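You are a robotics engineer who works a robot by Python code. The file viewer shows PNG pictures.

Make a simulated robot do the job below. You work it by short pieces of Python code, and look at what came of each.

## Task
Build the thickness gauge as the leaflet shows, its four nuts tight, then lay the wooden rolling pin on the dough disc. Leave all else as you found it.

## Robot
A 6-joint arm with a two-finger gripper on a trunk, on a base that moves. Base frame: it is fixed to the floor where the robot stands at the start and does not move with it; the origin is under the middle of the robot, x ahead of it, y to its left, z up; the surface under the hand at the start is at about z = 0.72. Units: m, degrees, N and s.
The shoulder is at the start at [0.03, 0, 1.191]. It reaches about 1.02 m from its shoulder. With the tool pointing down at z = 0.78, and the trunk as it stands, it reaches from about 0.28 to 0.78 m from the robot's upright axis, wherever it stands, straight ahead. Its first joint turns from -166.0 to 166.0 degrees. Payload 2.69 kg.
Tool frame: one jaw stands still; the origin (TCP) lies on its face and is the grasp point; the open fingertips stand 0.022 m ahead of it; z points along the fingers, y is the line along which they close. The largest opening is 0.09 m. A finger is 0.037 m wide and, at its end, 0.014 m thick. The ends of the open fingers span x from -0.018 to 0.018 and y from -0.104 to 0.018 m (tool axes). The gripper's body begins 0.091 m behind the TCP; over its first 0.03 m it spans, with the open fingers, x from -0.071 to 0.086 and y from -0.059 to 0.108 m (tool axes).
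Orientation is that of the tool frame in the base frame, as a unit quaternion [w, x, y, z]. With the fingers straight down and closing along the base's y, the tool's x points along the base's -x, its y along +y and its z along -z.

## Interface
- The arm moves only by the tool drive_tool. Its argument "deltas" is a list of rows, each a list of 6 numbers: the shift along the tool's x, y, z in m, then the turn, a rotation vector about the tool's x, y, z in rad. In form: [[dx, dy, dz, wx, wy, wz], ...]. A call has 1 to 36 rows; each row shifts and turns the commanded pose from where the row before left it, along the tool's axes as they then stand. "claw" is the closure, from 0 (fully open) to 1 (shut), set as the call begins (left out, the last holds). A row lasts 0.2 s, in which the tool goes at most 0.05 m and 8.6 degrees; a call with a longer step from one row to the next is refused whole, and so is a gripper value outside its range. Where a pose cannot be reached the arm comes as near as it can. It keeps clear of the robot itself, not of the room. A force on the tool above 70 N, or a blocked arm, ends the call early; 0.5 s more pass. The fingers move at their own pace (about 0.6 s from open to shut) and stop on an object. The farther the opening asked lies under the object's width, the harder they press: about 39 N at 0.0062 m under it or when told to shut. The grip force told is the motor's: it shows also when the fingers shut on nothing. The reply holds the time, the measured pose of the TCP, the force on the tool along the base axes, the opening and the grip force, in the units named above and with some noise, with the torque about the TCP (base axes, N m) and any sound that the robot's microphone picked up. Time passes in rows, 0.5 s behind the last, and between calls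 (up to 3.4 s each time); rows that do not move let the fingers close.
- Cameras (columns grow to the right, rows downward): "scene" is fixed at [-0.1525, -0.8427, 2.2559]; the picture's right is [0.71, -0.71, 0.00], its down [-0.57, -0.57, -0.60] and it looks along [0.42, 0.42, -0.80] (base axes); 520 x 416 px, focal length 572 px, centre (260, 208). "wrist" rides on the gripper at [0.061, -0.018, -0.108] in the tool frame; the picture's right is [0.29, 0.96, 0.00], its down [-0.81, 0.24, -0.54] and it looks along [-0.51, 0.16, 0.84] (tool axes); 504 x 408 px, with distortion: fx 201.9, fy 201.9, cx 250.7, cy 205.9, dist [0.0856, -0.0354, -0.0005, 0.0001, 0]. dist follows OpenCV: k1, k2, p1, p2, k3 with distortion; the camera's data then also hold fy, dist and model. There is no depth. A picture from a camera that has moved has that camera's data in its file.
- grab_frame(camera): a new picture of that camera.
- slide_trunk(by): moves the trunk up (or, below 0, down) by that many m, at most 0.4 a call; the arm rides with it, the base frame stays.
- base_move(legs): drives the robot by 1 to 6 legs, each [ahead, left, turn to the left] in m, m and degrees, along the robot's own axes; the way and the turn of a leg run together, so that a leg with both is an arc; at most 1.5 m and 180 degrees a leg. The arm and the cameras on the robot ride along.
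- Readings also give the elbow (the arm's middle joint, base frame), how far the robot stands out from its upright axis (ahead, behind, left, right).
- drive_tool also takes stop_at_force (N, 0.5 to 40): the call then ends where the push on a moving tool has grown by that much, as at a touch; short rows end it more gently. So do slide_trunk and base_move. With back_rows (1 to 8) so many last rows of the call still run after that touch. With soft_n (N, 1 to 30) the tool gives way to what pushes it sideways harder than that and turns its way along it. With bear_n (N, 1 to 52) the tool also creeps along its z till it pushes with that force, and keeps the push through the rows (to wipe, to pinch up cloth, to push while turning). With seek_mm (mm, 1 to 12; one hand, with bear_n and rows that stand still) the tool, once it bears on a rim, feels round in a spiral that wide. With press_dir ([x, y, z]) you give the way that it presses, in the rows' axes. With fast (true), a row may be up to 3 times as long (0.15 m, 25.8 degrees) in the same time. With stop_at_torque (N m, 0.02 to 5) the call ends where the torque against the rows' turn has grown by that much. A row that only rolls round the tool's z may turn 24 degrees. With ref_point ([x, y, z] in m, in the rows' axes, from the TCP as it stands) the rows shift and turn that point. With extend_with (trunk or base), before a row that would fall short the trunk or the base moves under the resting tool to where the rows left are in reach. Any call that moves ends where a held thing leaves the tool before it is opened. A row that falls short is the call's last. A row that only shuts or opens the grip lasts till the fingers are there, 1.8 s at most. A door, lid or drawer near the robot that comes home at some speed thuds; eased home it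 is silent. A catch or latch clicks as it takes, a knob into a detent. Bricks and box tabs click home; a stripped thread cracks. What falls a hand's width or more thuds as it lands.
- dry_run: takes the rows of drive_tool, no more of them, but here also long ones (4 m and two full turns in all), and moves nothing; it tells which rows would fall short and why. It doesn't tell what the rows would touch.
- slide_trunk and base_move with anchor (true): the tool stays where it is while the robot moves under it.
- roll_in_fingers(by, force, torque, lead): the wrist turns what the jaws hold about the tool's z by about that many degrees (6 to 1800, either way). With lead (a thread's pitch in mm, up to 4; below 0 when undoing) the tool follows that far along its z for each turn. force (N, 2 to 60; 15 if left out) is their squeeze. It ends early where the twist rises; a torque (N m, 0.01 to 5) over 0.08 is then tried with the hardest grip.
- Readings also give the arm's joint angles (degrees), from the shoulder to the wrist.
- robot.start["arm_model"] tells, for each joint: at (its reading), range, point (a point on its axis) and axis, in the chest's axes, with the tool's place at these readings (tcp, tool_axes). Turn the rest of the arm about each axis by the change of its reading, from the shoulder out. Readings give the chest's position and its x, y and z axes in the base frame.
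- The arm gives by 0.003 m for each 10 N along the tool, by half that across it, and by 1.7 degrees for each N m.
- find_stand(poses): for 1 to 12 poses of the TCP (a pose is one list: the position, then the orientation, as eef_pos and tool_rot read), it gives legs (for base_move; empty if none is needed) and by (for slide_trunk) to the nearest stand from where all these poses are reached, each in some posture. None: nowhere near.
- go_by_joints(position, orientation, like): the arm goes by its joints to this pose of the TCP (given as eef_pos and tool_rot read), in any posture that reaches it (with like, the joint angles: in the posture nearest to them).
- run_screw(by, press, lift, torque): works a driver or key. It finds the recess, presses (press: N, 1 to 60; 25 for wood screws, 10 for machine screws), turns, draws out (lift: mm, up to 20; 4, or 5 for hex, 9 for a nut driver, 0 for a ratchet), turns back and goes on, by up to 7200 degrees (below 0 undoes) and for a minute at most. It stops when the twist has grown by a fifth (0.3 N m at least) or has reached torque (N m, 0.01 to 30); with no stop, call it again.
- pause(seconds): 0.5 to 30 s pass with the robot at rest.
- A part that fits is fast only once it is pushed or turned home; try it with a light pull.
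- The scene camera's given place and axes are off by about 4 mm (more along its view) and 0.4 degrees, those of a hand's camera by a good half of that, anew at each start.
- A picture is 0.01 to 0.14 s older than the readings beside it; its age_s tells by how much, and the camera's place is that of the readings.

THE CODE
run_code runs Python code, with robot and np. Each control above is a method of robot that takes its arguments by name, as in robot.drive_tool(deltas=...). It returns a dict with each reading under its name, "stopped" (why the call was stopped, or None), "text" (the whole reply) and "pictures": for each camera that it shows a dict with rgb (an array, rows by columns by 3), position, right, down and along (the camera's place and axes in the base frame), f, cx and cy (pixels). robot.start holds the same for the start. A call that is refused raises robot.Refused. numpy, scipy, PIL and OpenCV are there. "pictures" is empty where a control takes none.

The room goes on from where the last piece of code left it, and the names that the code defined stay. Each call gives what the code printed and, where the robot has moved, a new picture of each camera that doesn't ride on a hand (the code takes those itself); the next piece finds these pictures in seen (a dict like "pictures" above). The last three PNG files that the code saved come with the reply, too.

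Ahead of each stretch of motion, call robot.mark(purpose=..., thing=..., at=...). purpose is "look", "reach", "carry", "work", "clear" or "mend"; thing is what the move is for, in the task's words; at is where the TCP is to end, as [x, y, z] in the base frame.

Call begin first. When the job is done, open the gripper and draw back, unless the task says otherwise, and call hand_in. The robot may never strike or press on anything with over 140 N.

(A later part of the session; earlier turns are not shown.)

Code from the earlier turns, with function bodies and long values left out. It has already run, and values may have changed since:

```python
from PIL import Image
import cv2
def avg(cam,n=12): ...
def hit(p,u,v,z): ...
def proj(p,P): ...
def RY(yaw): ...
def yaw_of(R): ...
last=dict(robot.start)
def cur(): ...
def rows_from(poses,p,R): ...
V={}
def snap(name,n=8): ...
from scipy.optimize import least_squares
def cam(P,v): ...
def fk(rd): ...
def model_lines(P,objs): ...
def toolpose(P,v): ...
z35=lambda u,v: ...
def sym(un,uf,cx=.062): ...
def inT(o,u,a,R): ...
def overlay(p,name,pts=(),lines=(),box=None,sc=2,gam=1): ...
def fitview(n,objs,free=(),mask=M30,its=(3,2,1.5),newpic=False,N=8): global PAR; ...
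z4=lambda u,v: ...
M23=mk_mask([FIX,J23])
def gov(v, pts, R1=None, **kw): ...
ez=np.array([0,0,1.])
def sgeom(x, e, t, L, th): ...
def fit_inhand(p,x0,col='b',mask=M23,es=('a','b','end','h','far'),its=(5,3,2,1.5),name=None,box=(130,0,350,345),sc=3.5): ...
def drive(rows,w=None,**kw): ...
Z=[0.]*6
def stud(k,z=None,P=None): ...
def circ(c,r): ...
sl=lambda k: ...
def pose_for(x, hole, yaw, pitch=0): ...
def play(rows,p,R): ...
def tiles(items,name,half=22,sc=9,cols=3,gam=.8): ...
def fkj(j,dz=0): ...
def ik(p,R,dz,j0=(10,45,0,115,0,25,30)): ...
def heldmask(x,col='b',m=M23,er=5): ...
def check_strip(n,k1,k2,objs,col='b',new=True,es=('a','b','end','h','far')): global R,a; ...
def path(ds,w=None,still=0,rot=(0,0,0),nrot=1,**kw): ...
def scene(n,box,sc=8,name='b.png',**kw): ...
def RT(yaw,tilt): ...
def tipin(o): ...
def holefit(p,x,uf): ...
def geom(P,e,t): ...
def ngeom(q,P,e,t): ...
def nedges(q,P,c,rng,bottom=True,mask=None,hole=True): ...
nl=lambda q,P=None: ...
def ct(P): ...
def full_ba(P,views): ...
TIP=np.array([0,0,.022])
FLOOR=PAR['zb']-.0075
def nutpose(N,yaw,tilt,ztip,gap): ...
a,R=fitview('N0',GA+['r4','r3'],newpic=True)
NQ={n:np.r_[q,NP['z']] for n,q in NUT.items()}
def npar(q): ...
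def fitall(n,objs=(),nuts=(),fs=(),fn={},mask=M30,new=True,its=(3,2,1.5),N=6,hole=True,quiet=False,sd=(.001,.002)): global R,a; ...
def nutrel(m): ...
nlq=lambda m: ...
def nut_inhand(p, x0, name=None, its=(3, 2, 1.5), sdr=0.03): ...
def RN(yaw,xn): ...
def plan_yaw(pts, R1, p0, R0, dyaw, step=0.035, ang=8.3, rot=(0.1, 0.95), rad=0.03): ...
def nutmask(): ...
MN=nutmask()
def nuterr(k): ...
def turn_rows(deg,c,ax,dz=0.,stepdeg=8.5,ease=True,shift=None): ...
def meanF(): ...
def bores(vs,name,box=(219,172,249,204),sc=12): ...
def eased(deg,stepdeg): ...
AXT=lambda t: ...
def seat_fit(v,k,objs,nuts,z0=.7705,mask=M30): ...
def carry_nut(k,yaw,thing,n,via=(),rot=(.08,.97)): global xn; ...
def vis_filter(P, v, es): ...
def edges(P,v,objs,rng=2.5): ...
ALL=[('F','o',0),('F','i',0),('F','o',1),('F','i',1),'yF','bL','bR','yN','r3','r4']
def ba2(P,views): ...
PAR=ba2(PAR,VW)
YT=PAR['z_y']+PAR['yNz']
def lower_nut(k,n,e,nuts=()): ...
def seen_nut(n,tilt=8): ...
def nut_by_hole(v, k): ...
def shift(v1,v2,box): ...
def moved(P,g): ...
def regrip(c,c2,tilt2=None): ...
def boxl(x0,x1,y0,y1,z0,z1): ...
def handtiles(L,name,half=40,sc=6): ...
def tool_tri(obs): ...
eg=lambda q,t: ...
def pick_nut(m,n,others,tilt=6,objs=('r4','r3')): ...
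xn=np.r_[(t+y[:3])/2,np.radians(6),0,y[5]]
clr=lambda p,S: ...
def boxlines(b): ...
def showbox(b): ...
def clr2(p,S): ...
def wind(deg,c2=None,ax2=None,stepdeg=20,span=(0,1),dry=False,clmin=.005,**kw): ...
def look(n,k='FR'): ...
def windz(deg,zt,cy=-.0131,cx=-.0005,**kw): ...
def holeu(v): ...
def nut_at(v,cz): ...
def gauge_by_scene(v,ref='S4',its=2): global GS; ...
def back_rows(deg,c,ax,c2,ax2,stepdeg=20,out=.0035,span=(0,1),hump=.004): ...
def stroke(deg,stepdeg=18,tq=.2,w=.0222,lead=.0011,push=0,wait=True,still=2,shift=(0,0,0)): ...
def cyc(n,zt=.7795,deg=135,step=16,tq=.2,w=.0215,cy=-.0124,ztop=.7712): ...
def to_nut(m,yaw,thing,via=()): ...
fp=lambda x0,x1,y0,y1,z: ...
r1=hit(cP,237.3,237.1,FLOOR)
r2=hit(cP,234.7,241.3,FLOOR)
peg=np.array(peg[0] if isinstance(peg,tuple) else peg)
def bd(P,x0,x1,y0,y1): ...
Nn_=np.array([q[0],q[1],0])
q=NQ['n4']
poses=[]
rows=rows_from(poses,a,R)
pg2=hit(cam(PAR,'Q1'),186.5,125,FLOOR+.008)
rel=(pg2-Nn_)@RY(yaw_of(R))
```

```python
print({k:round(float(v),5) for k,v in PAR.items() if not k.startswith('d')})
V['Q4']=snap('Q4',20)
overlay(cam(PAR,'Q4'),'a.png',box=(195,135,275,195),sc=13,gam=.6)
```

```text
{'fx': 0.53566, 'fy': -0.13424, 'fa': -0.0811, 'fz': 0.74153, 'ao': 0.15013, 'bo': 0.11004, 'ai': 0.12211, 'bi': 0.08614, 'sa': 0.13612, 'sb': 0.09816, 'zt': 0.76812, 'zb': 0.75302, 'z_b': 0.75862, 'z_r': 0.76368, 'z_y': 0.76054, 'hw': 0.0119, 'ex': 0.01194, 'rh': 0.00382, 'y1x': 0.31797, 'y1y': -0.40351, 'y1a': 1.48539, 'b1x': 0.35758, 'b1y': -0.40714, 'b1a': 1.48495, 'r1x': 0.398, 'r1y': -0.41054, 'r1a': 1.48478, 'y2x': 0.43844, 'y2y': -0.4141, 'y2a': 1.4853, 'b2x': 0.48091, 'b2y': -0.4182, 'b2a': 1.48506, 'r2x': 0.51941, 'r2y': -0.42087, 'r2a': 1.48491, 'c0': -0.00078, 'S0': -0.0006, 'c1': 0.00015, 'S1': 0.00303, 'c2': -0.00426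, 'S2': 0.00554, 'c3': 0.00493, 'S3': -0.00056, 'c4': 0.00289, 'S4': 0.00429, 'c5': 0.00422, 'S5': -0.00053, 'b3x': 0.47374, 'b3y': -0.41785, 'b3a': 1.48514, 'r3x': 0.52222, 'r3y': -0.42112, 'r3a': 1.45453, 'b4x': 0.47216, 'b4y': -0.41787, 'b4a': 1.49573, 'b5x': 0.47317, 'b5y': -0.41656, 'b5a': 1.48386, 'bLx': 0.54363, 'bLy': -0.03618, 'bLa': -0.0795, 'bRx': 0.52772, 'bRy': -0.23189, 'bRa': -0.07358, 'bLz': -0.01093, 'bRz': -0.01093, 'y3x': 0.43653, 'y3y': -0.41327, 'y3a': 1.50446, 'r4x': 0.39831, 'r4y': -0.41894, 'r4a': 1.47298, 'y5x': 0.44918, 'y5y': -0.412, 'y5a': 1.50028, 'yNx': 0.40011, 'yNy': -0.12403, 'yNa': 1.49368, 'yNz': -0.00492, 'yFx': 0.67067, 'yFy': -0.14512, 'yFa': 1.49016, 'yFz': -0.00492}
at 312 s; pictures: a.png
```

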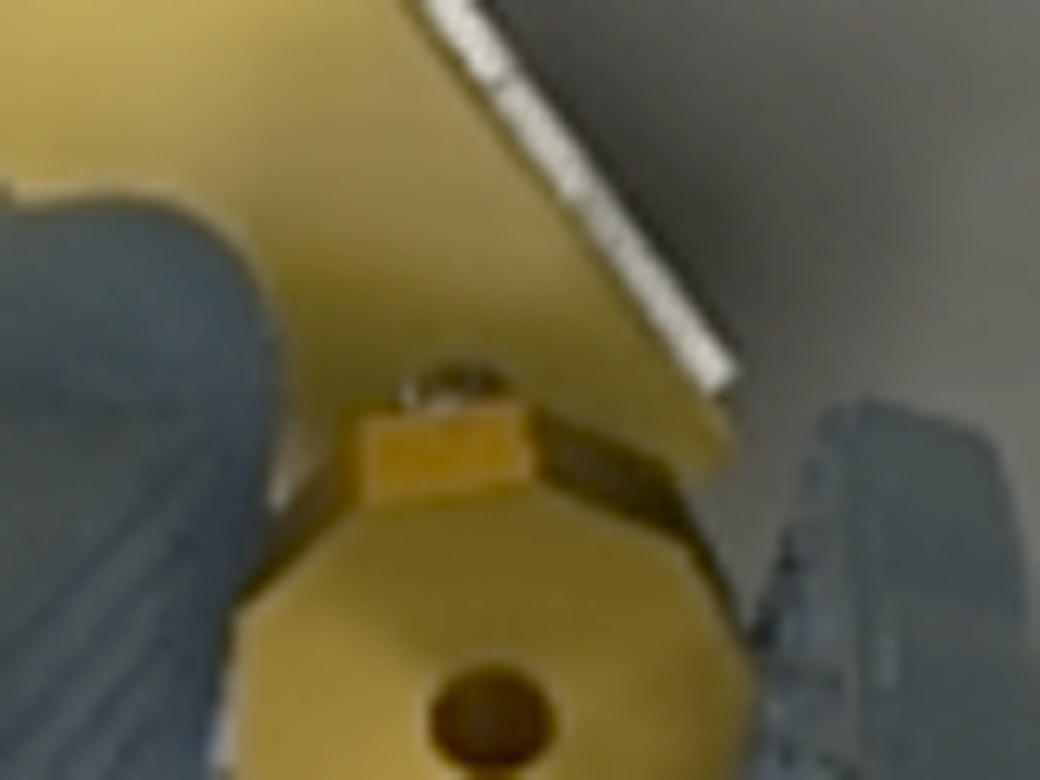

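```python
def corners():
    ends=np.concatenate([geom(PAR,('F','o',s),np.array([-1.,1])) for s in range(4)]);fc=ends[np.argmin(np.linalg.norm(ends-stud('NL'),axis=1))]
    ends=np.concatenate([geom(PAR,('yN','t',s),np.array([-1.,1])) for s in range(4)]);yc=ends[np.argmin(np.linalg.norm(ends-fc,axis=1))];return fc,yc
def fitpts(n,obs,objs=ALL,mask=MN):
    global a,R
    V[n]['mask']=mask;ks=['d%s_%d'%(n,i) for i in range(6)];y0=np.array([0,0,-.0004,0,0,0]);ps=np.array([.001,.001,.0006]+[.002]*3);y_=y0.copy();X=np.array([o[0] for o in obs]);U=np.array([o[1] for o in obs]);es=[]
    for rng in(0,1.5,1.2):
        if rng:es=edges(PAR,n,objs,rng)
        def f(v):
            PAR.update(zip(ks,v));c=cam(PAR,n);return np.concatenate([(v-y0)/ps,((proj(c,X)-U)/.25).ravel()]+[((proj(c,geom(PAR,e,t))-W)*nn).sum(1)/1. for e,t,W,nn in es])
        s=least_squares(f,y_,x_scale=ps);y_=s.x;f(y_);a,R=toolpose(PAR,n);print(n,((a-V[n]['tcp'])*1e3).round(1),s.fun[:6+2*len(obs)].round(1),[(e,round(float(((proj(cam(PAR,n),geom(PAR,e,t))-W)*nn).sum(1).mean()),2)) for e,t,W,nn in es]);nuterr('NL')
fc,yc=corners();fitpts('Q4',[(fc,(251.3,163.1)),(yc,(251.3,170.0))]);e=nuterr('NL')
overlay(cam(PAR,'Q4'),'a.png',lines=model_lines(PAR,['F','yN'])+[circ(stud('NL',YT),.003)],box=(195,135,275,195),sc=13,gam=.6)
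overlay(cam(PAR,'Q4'),'b.png',lines=model_lines(PAR,['F','yN']),box=(50,0,275,195),sc=5,gam=.7)
```

```text
Q4 [-0.2 -0.3  0.3] [ 0.6  0.9  0.  -0.2  0.3  0.1  1.1 -0.7 -0.9  0.8] []
nut mouth - stud tip (mm) [0.55 1.02 6.8 ] lean [-0.25  0.12]
Q4 [-0.6 -0.7  1.7] [ 0.8  1.4 -2.3  0.7  0.   0.6  0.   0.1 -1.9  1.2] [(('F', 'o', 1), -0.48), (('yN', 't', 3), 0.29)]
nut mouth - stud tip (mm) [0.1  0.56 8.13] lean [-0.32  0.03]
Q4 [-0.6 -0.7  1.7] [ 0.9  1.4 -2.4  0.7 -0.   0.7  0.   0.1 -1.9  1.2] [(('F', 'o', 1), -0.48), (('yN', 't', 3), 0.3)]
nut mouth - stud tip (mm) [0.09 0.55 8.16] lean [-0.32  0.03]
nut mouth - stud tip (mm) [0.09 0.55 8.16] lean [-0.32  0.03]
at 312 s; pictures: a.png, b.png
```

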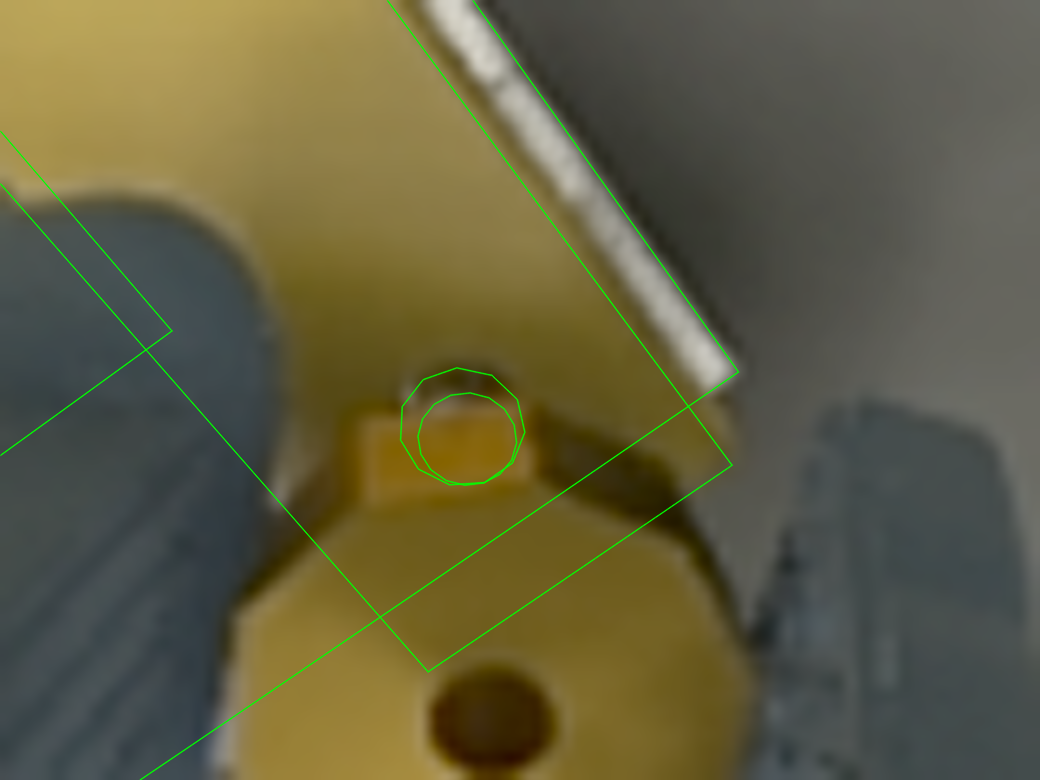

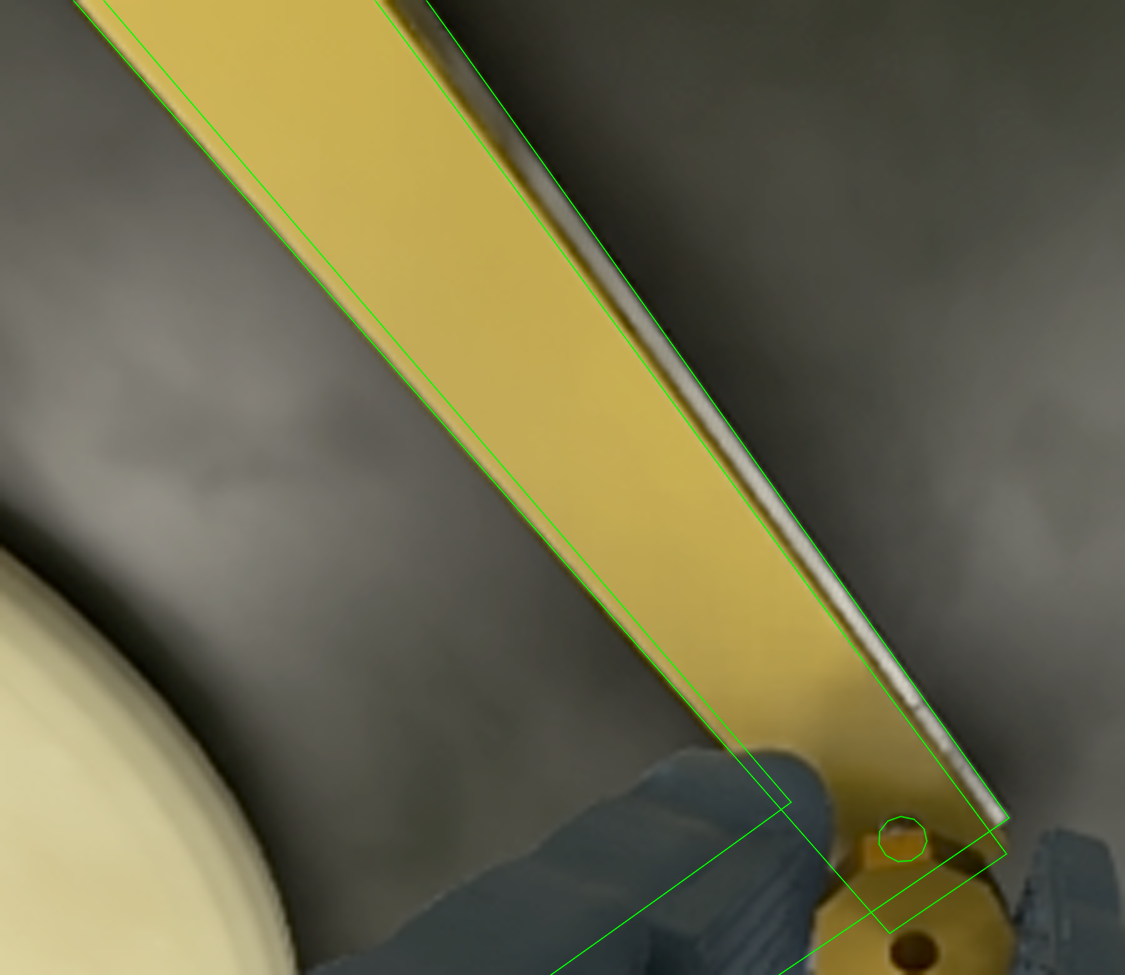

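```python
e=np.array([.0004,.0008,.0072]);d=-e*.8;H=e[2]+.0078
path([[d[0],d[1],-z] for z in[.003,.006,.0075,.009,.0105,.012,.0135,H-.0004,H+.0004,H+.001]],still=2,stop_at_force=6)
snap('Q5');nut_inhand(V['Q5'],xn,'a.png',its=(1.5,1));p_,S_=cur();print(p_+S_@xn[:3],S_.T@[0,0,-1])
overlay(V['Q5'],'b.png',box=(140,110,320,260),sc=5,gam=.7)
```

```text
t 314.4 pos [0.4017, -0.0153, 0.7817] yaw 34.74 zax [-0.0641  0.0846] F [0.2, -3.0, 0.0] T [-0.06, -0.09, -0.05] w 0.0259 22.5 stop stopped in row 9: the force on the tool changed by as much as was asked; the commanded pose now lies on the row's line, as far along as the tool got
    ["joints allow a turn about the tool's z of: [220.0, -120.0]", "stopped in row 9: the force on the tool changed by as much as was asked; the commanded pose now lies on the row's line, as far along as the tool got"]
nut in hand [  0.14 -12.7    6.1 ] [6.57 0.07 5.53] res 0.13 41
[ 0.4086 -0.0251  0.7744] [-0.0045 -0.106   0.9944]
at 314 s; pictures: scene, a.png, b.png
```

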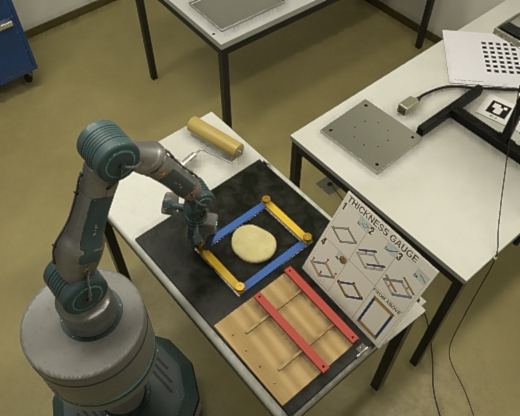

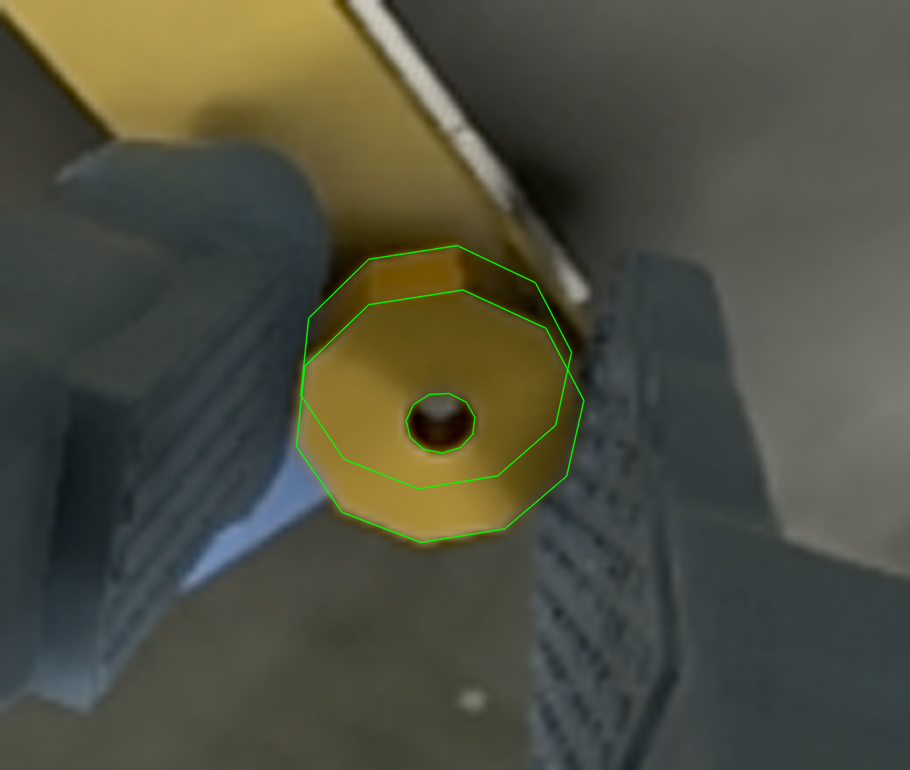

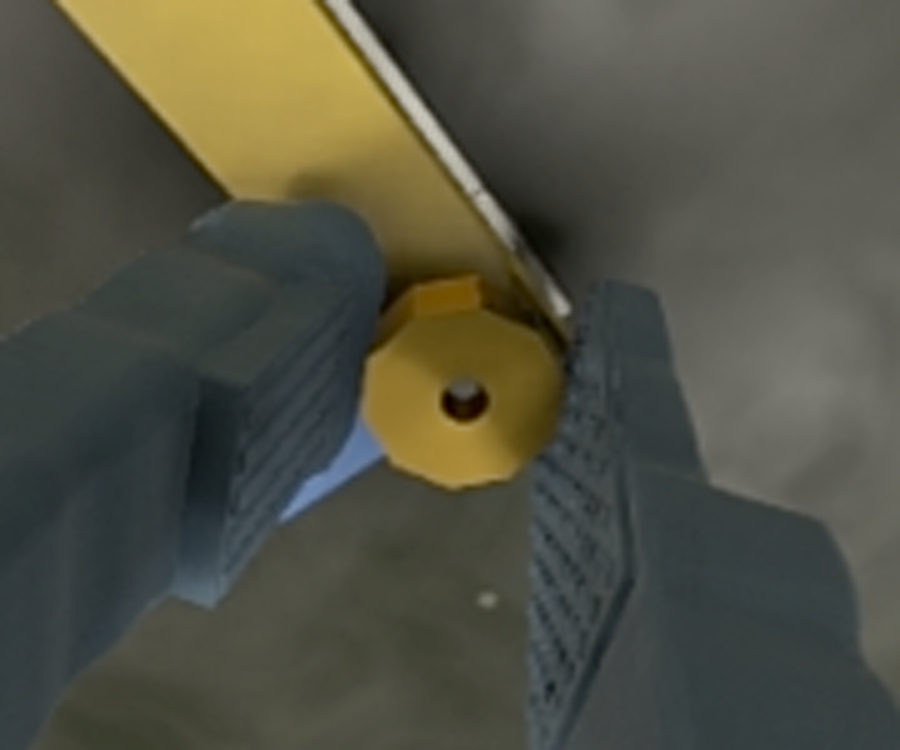

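```python
robot.mark(purpose='work',thing='fourth nut',at=[0.411,-0.037,0.779])
ax=np.array([-.003,-.105,.9944]);ST=dict(c=np.array([0,-.0127,.006]),ax=ax/np.linalg.norm(ax),turned=0)
r=stroke(203,14,push=.001,wait=False,shift=cur()[1].T@[0,-.0004,0])
snap('Q6');print(nut_at('Q6',.006),last['joint angles']);overlay(V['Q6'],'a.png',box=(140,110,320,260),sc=5,gam=.7)
V['S32']=avg('scene',10);gauge_by_scene('S32')
```

```text
Traceback (most recent call last):
  File "code145", line 3, in <module>
    r=stroke(203,14,push=.001,wait=False,shift=cur()[1].T@[0,-.0004,0])
  File "code125", line 10, in stroke
    dr=robot.dry_run(deltas=[list(map(float,r)) for r in tr])['text'];assert'every row'in dr,dr
                                                                            ^^^^^^^^^^^^^^^^
AssertionError: would fall short: row 16 (row 16: joint 6 at its end (1 is at the shoulder); short by 0.002 m and 4.0 degrees; the last pose is in reach with the trunk moved by 0.05 m; with extend_with the robot looks for a place from which the rows are in reach)
at 314 s; pictures: scene
```

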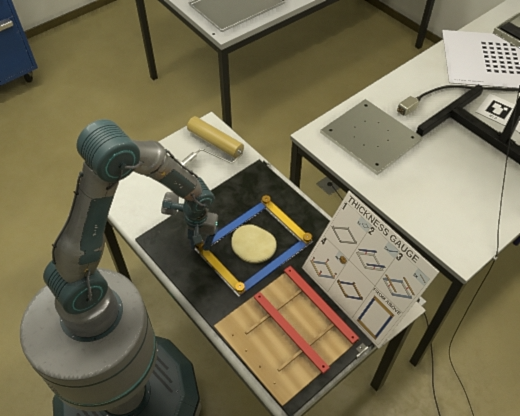

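```python
r=stroke(195,14,push=.001,wait=False,shift=cur()[1].T@[0,-.0004,0])
snap('Q6');print(nut_at('Q6',.006),last['joint angles']);overlay(V['Q6'],'a.png',box=(140,110,320,260),sc=5,gam=.7)
V['S32']=avg('scene',10);gauge_by_scene('S32')
```

```text
t 317.8 pos [0.4129, -0.0377, 0.7804] yaw -160.27 zax [ 0.0384 -0.0927] F [1.6, -0.9, 2.7] T [0.03, 0.0, 0.01] w 0.0259 23.0 stop None
    ['mean force: [1.41, -1.09, 3.43]', "joints allow a turn about the tool's z of: [0.0, -340.0]"]
   turned 195, in all 195, clearance 229.2
[ 0.     -0.0135  0.006 ] [2.3, 20.0, 0.0, 134.7, -13.3, 23.3, 170.2]
gauge shift [-3.45  0.23] mm 0.06 deg 116 0.09
at 318 s; pictures: scene, a.png
```

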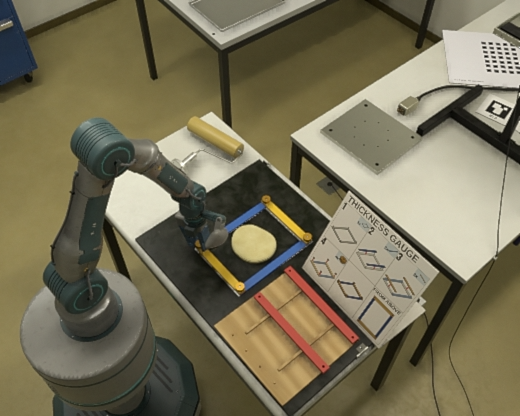

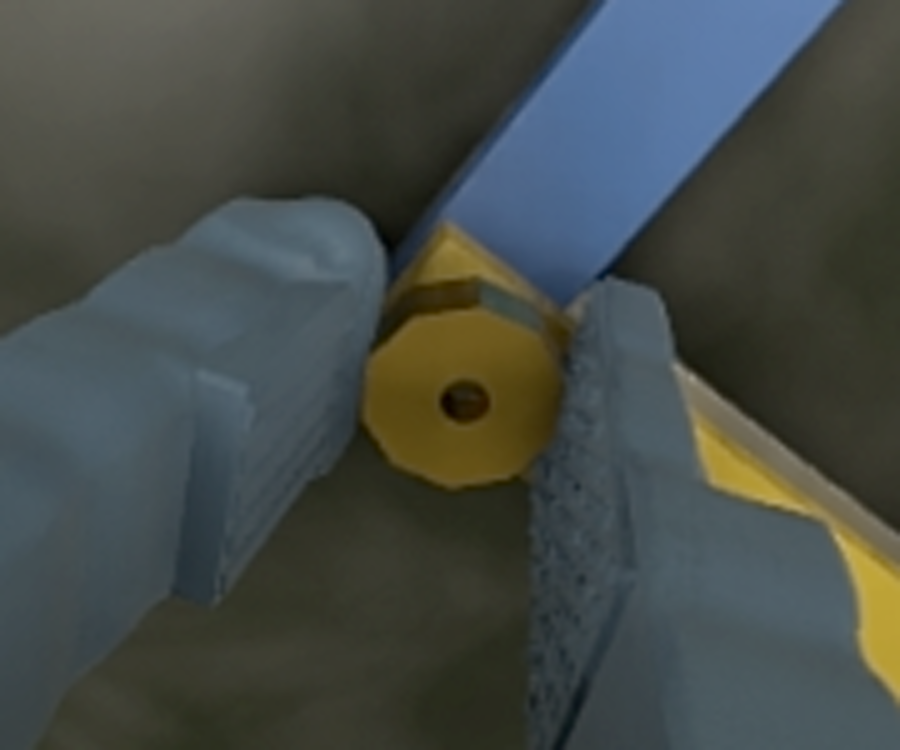

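```python
def cyc(n,zt,deg,step=18,tq=.2,w=.0215,cy=-.0121,tilt=6,deg2=None):
    windz(deg,zt,cx=0,cy=cy-.0007,stepdeg=20,ax2=AXT(tilt));snap(n,5);ztop=.7742-.0011*ST['turned']/360
    cz=(cur()[0][2]-.0004-ztop-.0127*np.sin(np.radians(tilt)));N=nut_at(n,cz);print('   nut in tool',(N*1e3).round(1))
    overlay(V[n],'b.png',box=(140,110,320,260),sc=5,gam=.7)
    if abs(N[0])>.003 or abs(N[1]-cy+.0007)>.0014:return False
    ST['c']=np.array([N[0],cy,cz])
    r=stroke(deg2 or deg,stepdeg=step,tq=tq,w=w,shift=[0,(N[1]-cy+.0002)*.8,0])
    return not(r['stopped'] or np.linalg.norm(meanF()[:2])>6.5 or r['gripper_width']<.0234)
print(cyc('Q7',.7805,293))
snap('Q8');overlay(V['Q8'],'a.png',box=(140,110,320,260),sc=5,gam=.7);V['S33']=avg('scene',10);gauge_by_scene('S33')
```

```text
t 322.9 pos [0.3995, -0.0339, 0.78] yaw 133.01 zax [-0.0814 -0.067 ] F [-0.5, 0.2, 0.2] T [0.0, -0.01, -0.03] w 0.034 0.1 stop None
    ["joints allow a turn about the tool's z of: [300.0, -40.0]"]
   nut in tool [  1.1 -13.1   4.7]
t 327.6 pos [0.4128, -0.0364, 0.78] yaw -160.28 zax [ 0.0348 -0.0953] F [0.8, 2.9, 0.7] T [0.21, 0.08, 0.05] w 0.0244 18.3 stop None
    ['mean force: [0.04, 3.81, 0.19]', "joints allow a turn about the tool's z of: [0.0, -340.0]"]
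   turned 293, in all 488, clearance 228.4
True
gauge shift [-3.3   0.27] mm 0.08 deg 115 0.09
at 328 s; pictures: scene, b.png, a.png
```

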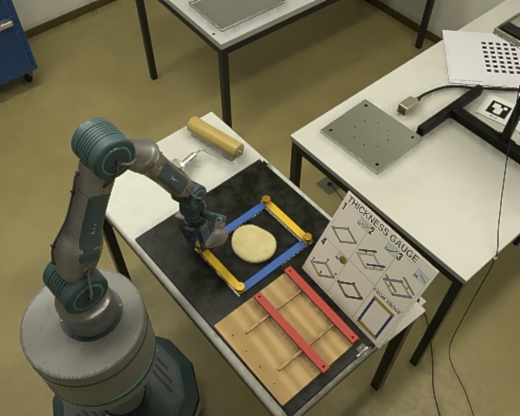

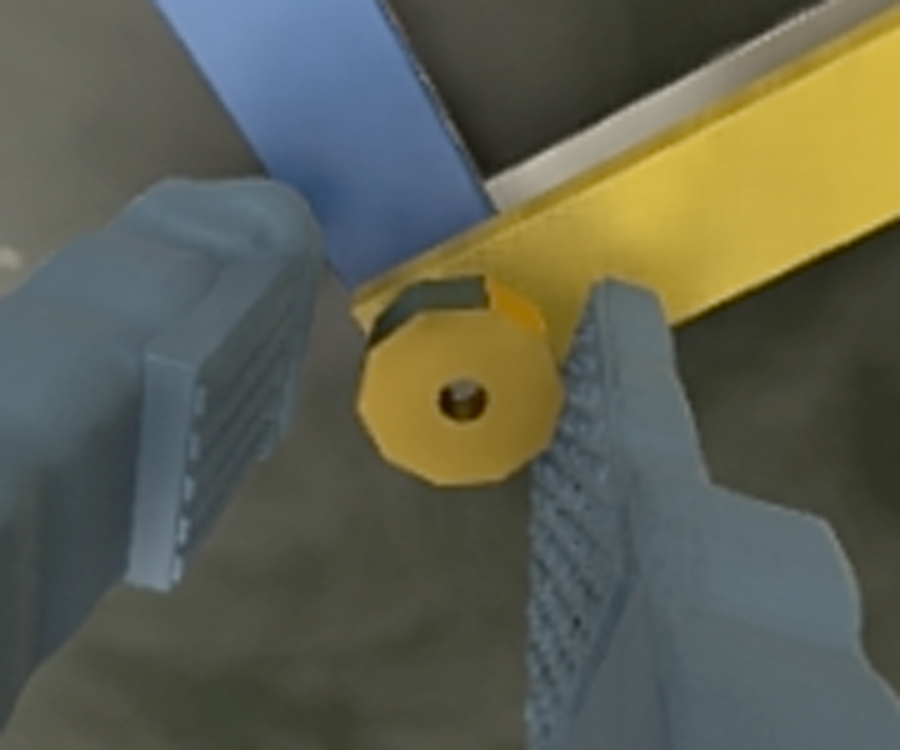

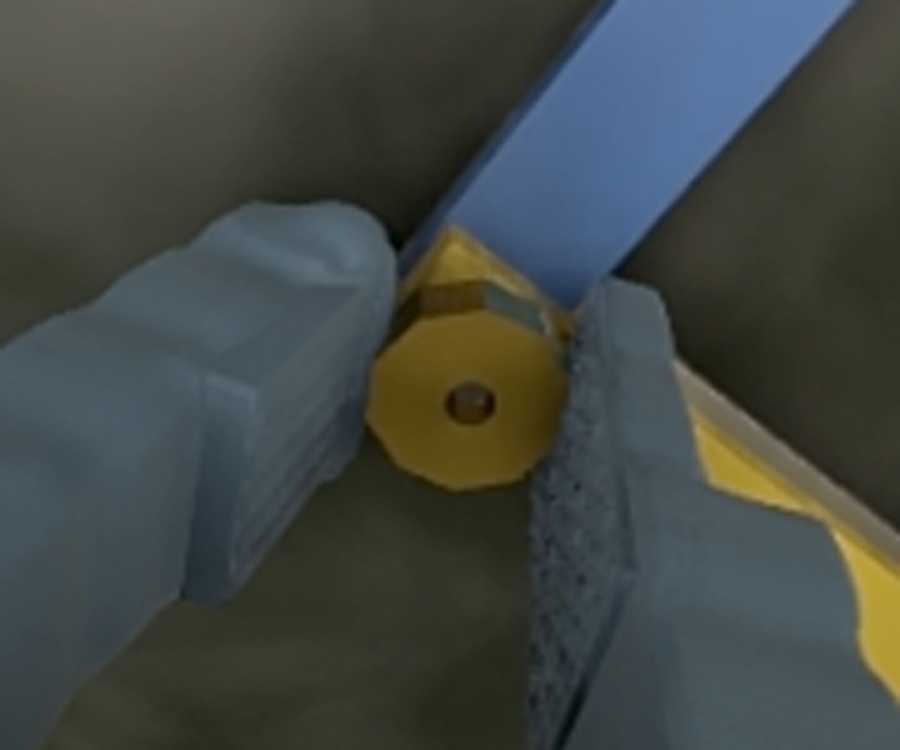

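```python
N=nut_at('Q8',.0056);print(N);ST['c']=np.array([N[0],-.0121,.0056])
print(cyc('Q9',.7803,315))
snap('Q10');overlay(V['Q10'],'a.png',box=(140,110,320,260),sc=5,gam=.7);V['S34']=avg('scene',10);gauge_by_scene('S34');print(nut_at('Q10',.0063))
```

```text
[ 0.0011 -0.0118  0.0056]
t 331.8 pos [0.4052, -0.0362, 0.7794] yaw 155.11 zax [-0.0484 -0.0896] F [0.1, -0.8, 0.1] T [-0.01, 0.02, -0.01] w 0.0336 0.0 stop None
    ["joints allow a turn about the tool's z of: [320.0, -20.0]"]
   nut in tool [  0.1 -12.4   5. ]
t 336.7 pos [0.4135, -0.0369, 0.7789] yaw -160.17 zax [ 0.0326 -0.0937] F [-0.1, 4.0, -0.6] T [0.03, 0.07, 0.02] w 0.0246 18.7 stop None
    ['mean force: [-0.84, 3.15, 0.25]', "joints allow a turn about the tool's z of: [0.0, -340.0]"]
   turned 315, in all 804, clearance 228.2
True
gauge shift [-3.04  0.32] mm 0.01 deg 113 0.1
[-0.0012 -0.0121  0.0063]
at 337 s; pictures: scene, b.png, a.png
```

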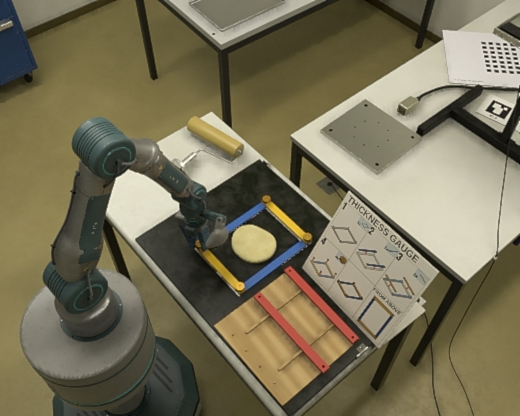

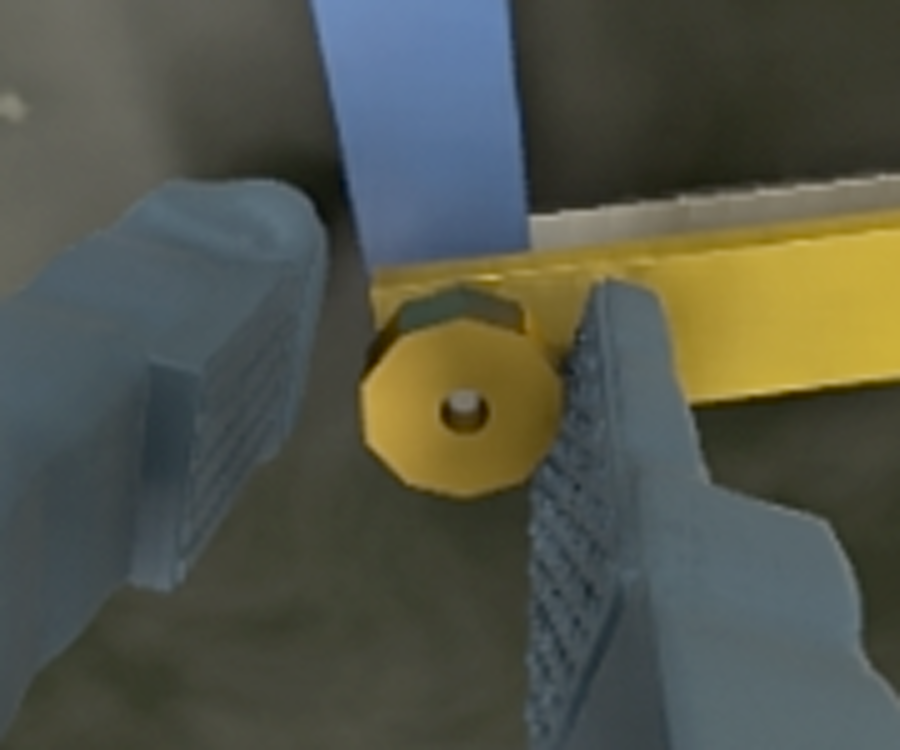

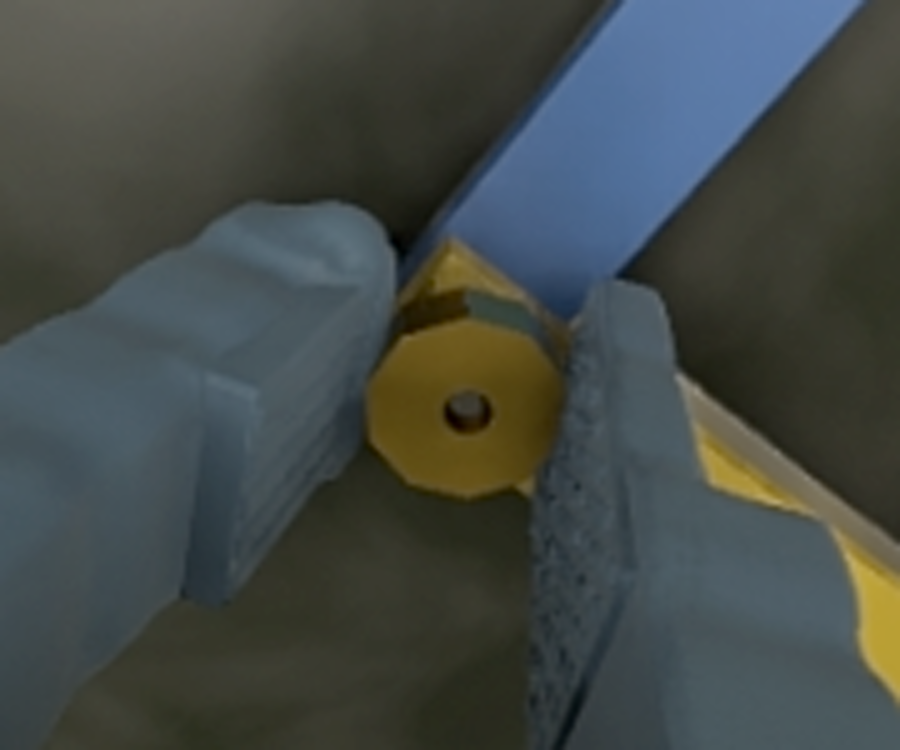

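```python
ST['c']=np.array([-.0007,-.0121,.0054])
print(cyc('Q11',.7806,315,step=11,tq=.17,tilt=7,deg2=308))
snap('Q12');overlay(V['Q12'],'a.png',box=(140,110,320,260),sc=5,gam=.7);V['S35']=avg('scene',10);gauge_by_scene('S35')
fitall('Q12',ALL,mask=MN,new=False);print(nut_at('Q12',.007),R.T@(stud('NL',.7706)-a),'tip',(a+R@TIP)[2]-YT,last['joint angles'])
```

```text
t 340.9 pos [0.4048, -0.0378, 0.7806] yaw 155.11 zax [-0.0561 -0.1062] F [0.1, -0.9, -0.3] T [-0.04, -0.01, 0.0] w 0.0337 0.0 stop None
    ["joints allow a turn about the tool's z of: [310.0, -20.0]"]
   nut in tool [ -0.6 -13.3   6.9]
t 347.6 pos [0.4169, -0.035, 0.7802] yaw -137.47 zax [ 0.0771 -0.0879] F [0.5, -1.1, 0.9] T [0.06, 0.0, -0.07] w 0.0244 17.4 stop stopped in row 29: the torque grew by the amount asked; the commanded pose is now the measured one
    ["joints allow a turn about the tool's z of: [20.0, -320.0]", 'stopped in row 29: the torque grew by the amount asked; the commanded pose is now the measured one']
   turned 293, in all 1096, clearance 230.6
False
gauge shift [-3.56 -0.41] mm 0.24 deg 120 0.09
Q12 223 res 0.24 tool [ 0.4169 -0.0335  0.7788] yaw -137.77 [ 0.0762 -0.0887] minus reading [-0.   1.5 -1.4]
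[-0.0013 -0.0119  0.007 ] [-0.0015 -0.0126  0.0068] tip 0.0013646615607445511 [2.1, 19.8, 0.0, 135.7, -14.0, 20.2, 148.4]
at 348 s; pictures: scene, b.png, a.png
```

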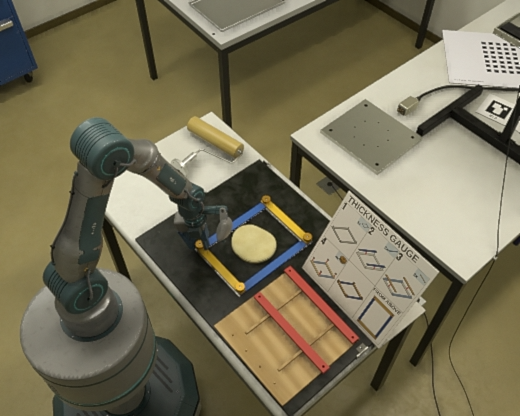

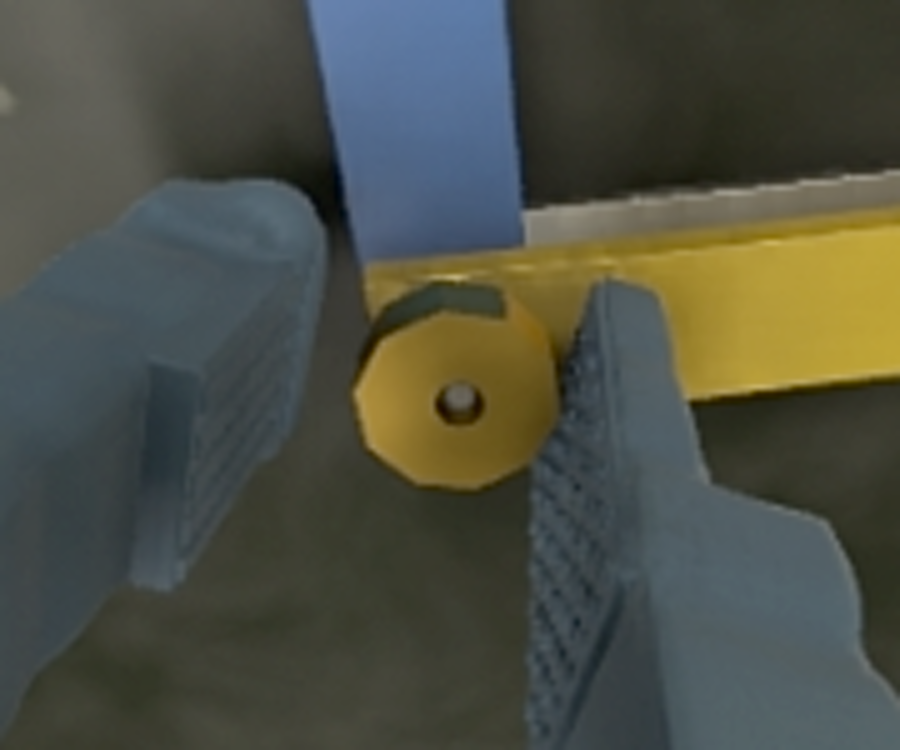

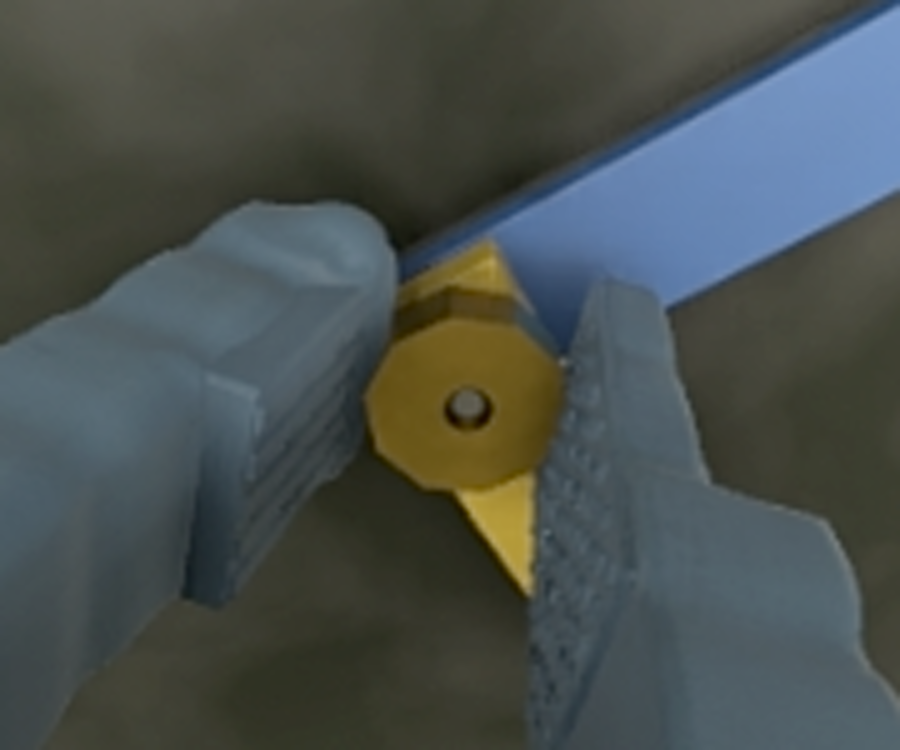

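```python
ST['c']=np.array([-.0013,-.012,.0069])
p_,Rr=cur();c2=np.array([-.0003,-.0126,.0069]);rows=[Z]+back_rows(45,ST['c'],ST['ax'],c2,ST['ax'],14,out=.003,hump=.001)
drive(rows,w=.033,fast=True);fitall('Q13',ALL,mask=MN);N=nut_at('Q13',.007);print(N,R.T@(stud('NL',.7706)-a),'tip',(a+R@TIP)[2]-YT)
overlay(V['Q13'],'b.png',box=(140,110,320,260),sc=5,gam=.7)
if abs(N[0])<.0025 and abs(N[1]+.0126)<.0009 and cur()[0][2]<.781:
    ST['c']=np.array([N[0],-.012,.007]);r=stroke(50,stepdeg=4,tq=.5,w=.016)
    snap('Q14');overlay(V['Q14'],'a.png',box=(140,110,320,260),sc=5,gam=.7);V['S36']=avg('scene',16);gauge_by_scene('S36')
```

```text
t 349.7 pos [0.4189, -0.0281, 0.7786] yaw -92.35 zax [ 0.1256 -0.004 ] F [2.2, 0.8, -0.8] T [0.02, -0.05, 0.01] w 0.0323 0.0 stop None
    ["joints allow a turn about the tool's z of: [80.0, -260.0]"]
Q13 253 res 0.26 tool [ 0.4199 -0.0268  0.7792] yaw -92.54 [ 0.122  -0.0046] minus reading [1.  1.3 0.6]
[ 0.0001 -0.0123  0.007 ] [ 0.0004 -0.013   0.0071] tip 0.0017643130830559128
t 353.4 pos [0.4188, -0.03, 0.7791] yaw -110.90 zax [ 0.1059 -0.0411] F [-0.9, -2.3, 0.5] T [-0.01, 0.1, 0.06] w 0.0243 33.8 stop stopped in row 8: the torque grew by the amount asked; the commanded pose is now the measured one
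    ["joints allow a turn about the tool's z of: [60.0, -280.0]", 'stopped in row 8: the torque grew by the amount asked; the commanded pose is now the measured one']
   turned 19, in all 1115, clearance 230.7
gauge shift [-3.52 -0.33] mm 0.23 deg 118 0.1
at 353 s; pictures: scene, b.png, a.png
```

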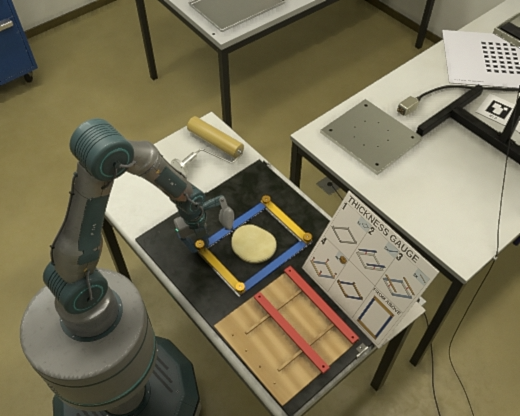

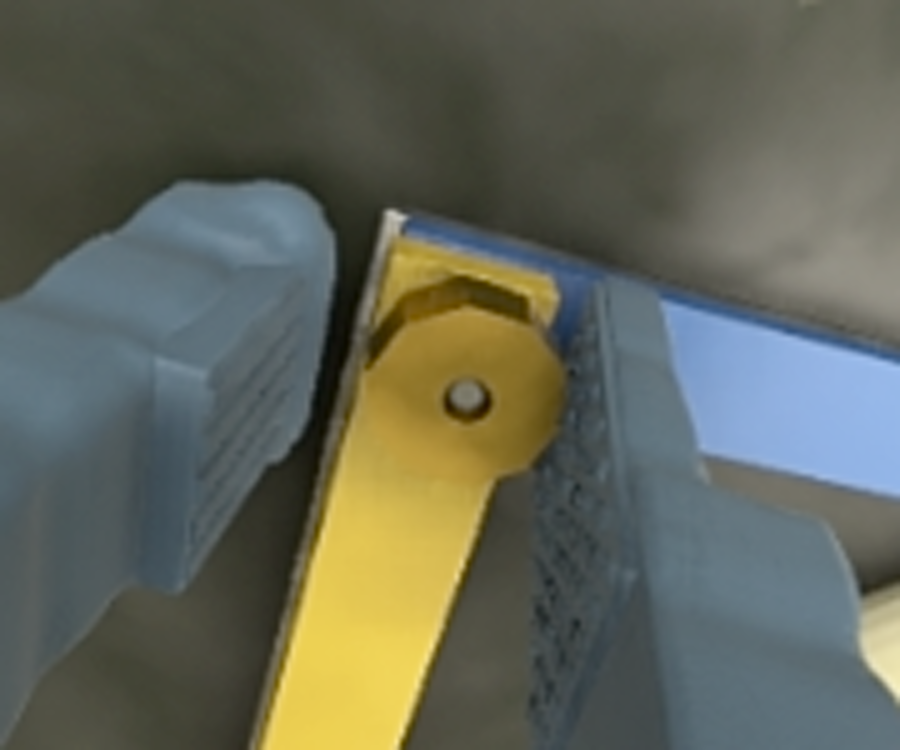

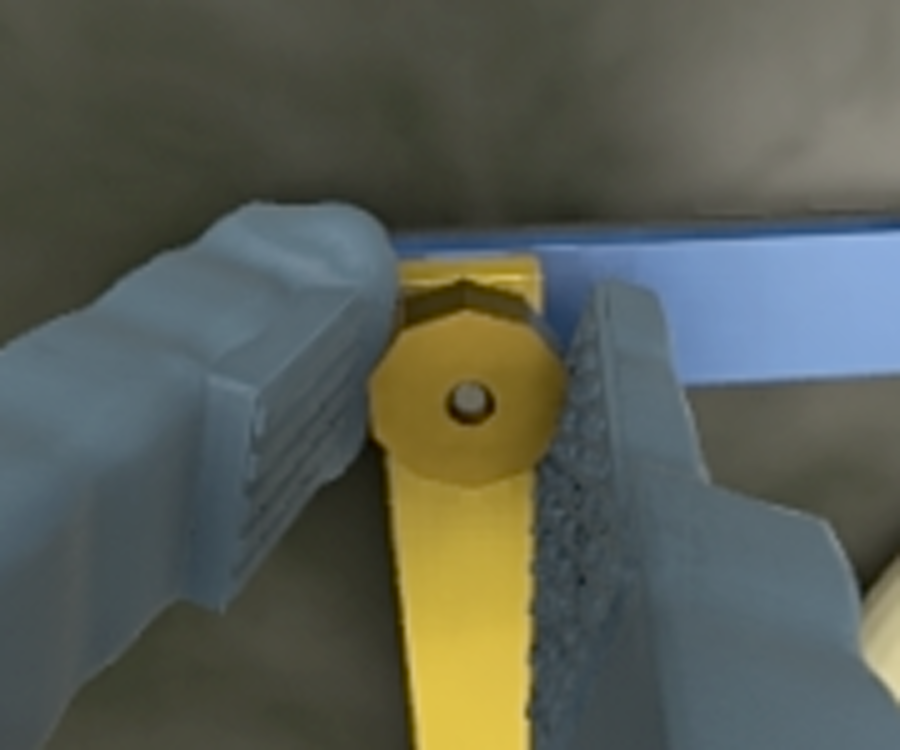

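```python
Pp=np.array([.72,.31,.76]);cand=[]
for v in V:
    if v.startswith('S'):continue
    try:c=cam(PAR,v)
    except Exception as ex_:continue
    d=Pp-c['position'];
    if d@c['along']<.5*np.linalg.norm(d):continue
    u=proj(c,Pp)[0]
    if 0<u[0]<504 and 0<u[1]<408:cand.append((v,u.round(),np.linalg.norm(d).round(2)))
print(cand)
sv=[v for v in V if v.startswith('S') and v in('S','S2','S3','S4','S20','S21','S22','S23','S24','S25','S26','S27','S28','S29','S30','S31')]
cS_=cam(PAR,'S31');m_=np.mean([V[v]['f32'] for v in sv],0);cS_=dict(cS_);cS_['rgb']=np.clip(m_,0,255).astype(np.uint8)
overlay(cS_,'a.png',box=(160,105,260,185),sc=11)
```

```text
[('0', array([247., 291.]), np.float64(0.5)), ('A', array([455., 238.]), np.float64(0.49)), ('J2', array([392., 356.]), np.float64(0.52)), ('J3', array([395., 360.]), np.float64(0.52)), ('J4', array([396., 363.]), np.float64(0.52)), ('J5', array([398., 366.]), np.float64(0.52)), ('J6', array([406., 378.]), np.float64(0.52)), ('J7', array([404., 377.]), np.float64(0.52)), ('K5', array([471., 362.]), np.float64(0.68)), ('K6', array([472., 366.]), np.float64(0.68)), ('K7', array([474., 366.]), np.float64(0.68)), ('K8', array([479., 371.]), np.float64(0.68)), ('K9', array([481., 375.]), np.float64(0.67)), ('O8', array([464., 312.]), np.float64(0.42)), ('O9', array([453., 304.]), np.float64(0.42)), ('P7', array([421., 407.]), np.float64(0.62)), ('P9', array([422., 407.]), np.float64(0.62)), ('P10', array([419., 407.]), np.float64(0.62)), ('P12', array([419., 407.]), np.float64(0.61)), ('P14', array([420., 406.]), np.float64(0.61)), ('P18', array([422., 405.]), np.float64(0.61)), ('P20', array([420., 404.]), np.float64(0.62)), ('P21', array([422., 405.]), np.float64(0.62)), ('P25', array([421., 404.]), np.float64(0.62)), ('Q4',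 array([225., 389.]), np.float64(0.54)), ('Q5', array([225., 401.]), np.float64(0.54))]
at 353 s; pictures: a.png
```

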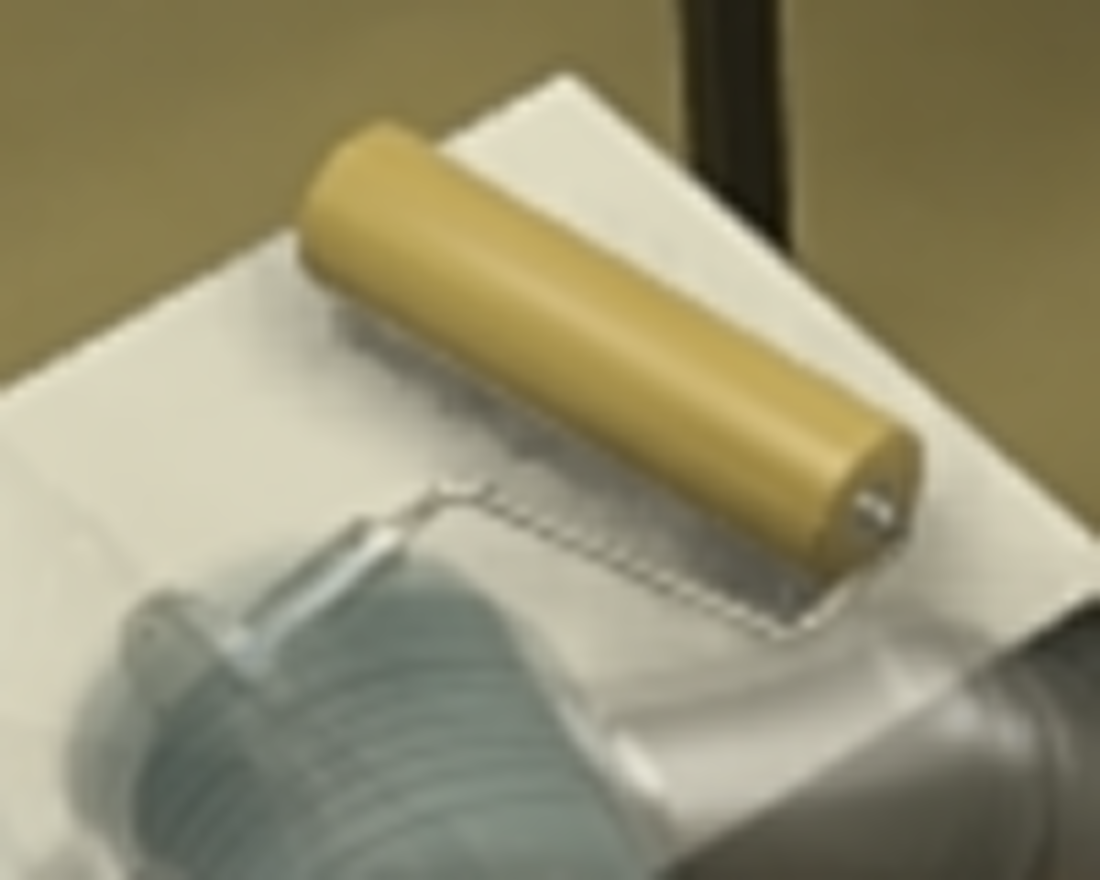

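```python
m_=np.mean([V[v]['f32'] for v in('S','S2','S3','S4','S31')],0);cS_['rgb']=np.clip(m_,0,255).astype(np.uint8);cS_['f32']=m_
overlay(cS_,'a.png',box=(160,105,260,185),sc=11)
def vcam(c,P,f=1500,W=640,H=480):
    d=np.array(P)-c['position'];dist=np.linalg.norm(d);d/=dist;r=np.cross(d,ez);r/=np.linalg.norm(r);dn=np.cross(d,r);f=f*dist
    uu,vv=np.meshgrid(np.arange(W)-W/2,np.arange(H)-H/2);X=c['position']+d+uu[...,None]/f*r+vv[...,None]/f*dn
    U=proj(c,X.reshape(-1,3)).reshape(H,W,2).astype(np.float32);im=cv2.remap(np.float32(c.get('f32',c['rgb'])),U[...,0],U[...,1],cv2.INTER_CUBIC)
    return dict(position=c['position'],right=r,down=dn,along=d,f=f,cx=W/2,cy=H/2,rgb=np.clip(im,0,255).astype(np.uint8),f32=im)
VC={v:vcam(cam(PAR,v),[.70,.31,.76],1600) for v in('0','A','J2','J4','K5','O8','O9','P14')};VC['S']=vcam(cS_,[.70,.31,.76],1600)
out=[]
for v,c in VC.items():im=c['rgb'].copy();cv2.putText(im,v,(5,25),0,.8,(255,0,255),2);out.append(im)
Image.fromarray(np.vstack([np.hstack(out[i:i+3]) for i in(0,3,6)])).save('b.png')
```

```text
at 353 s; pictures: a.png, b.png
```

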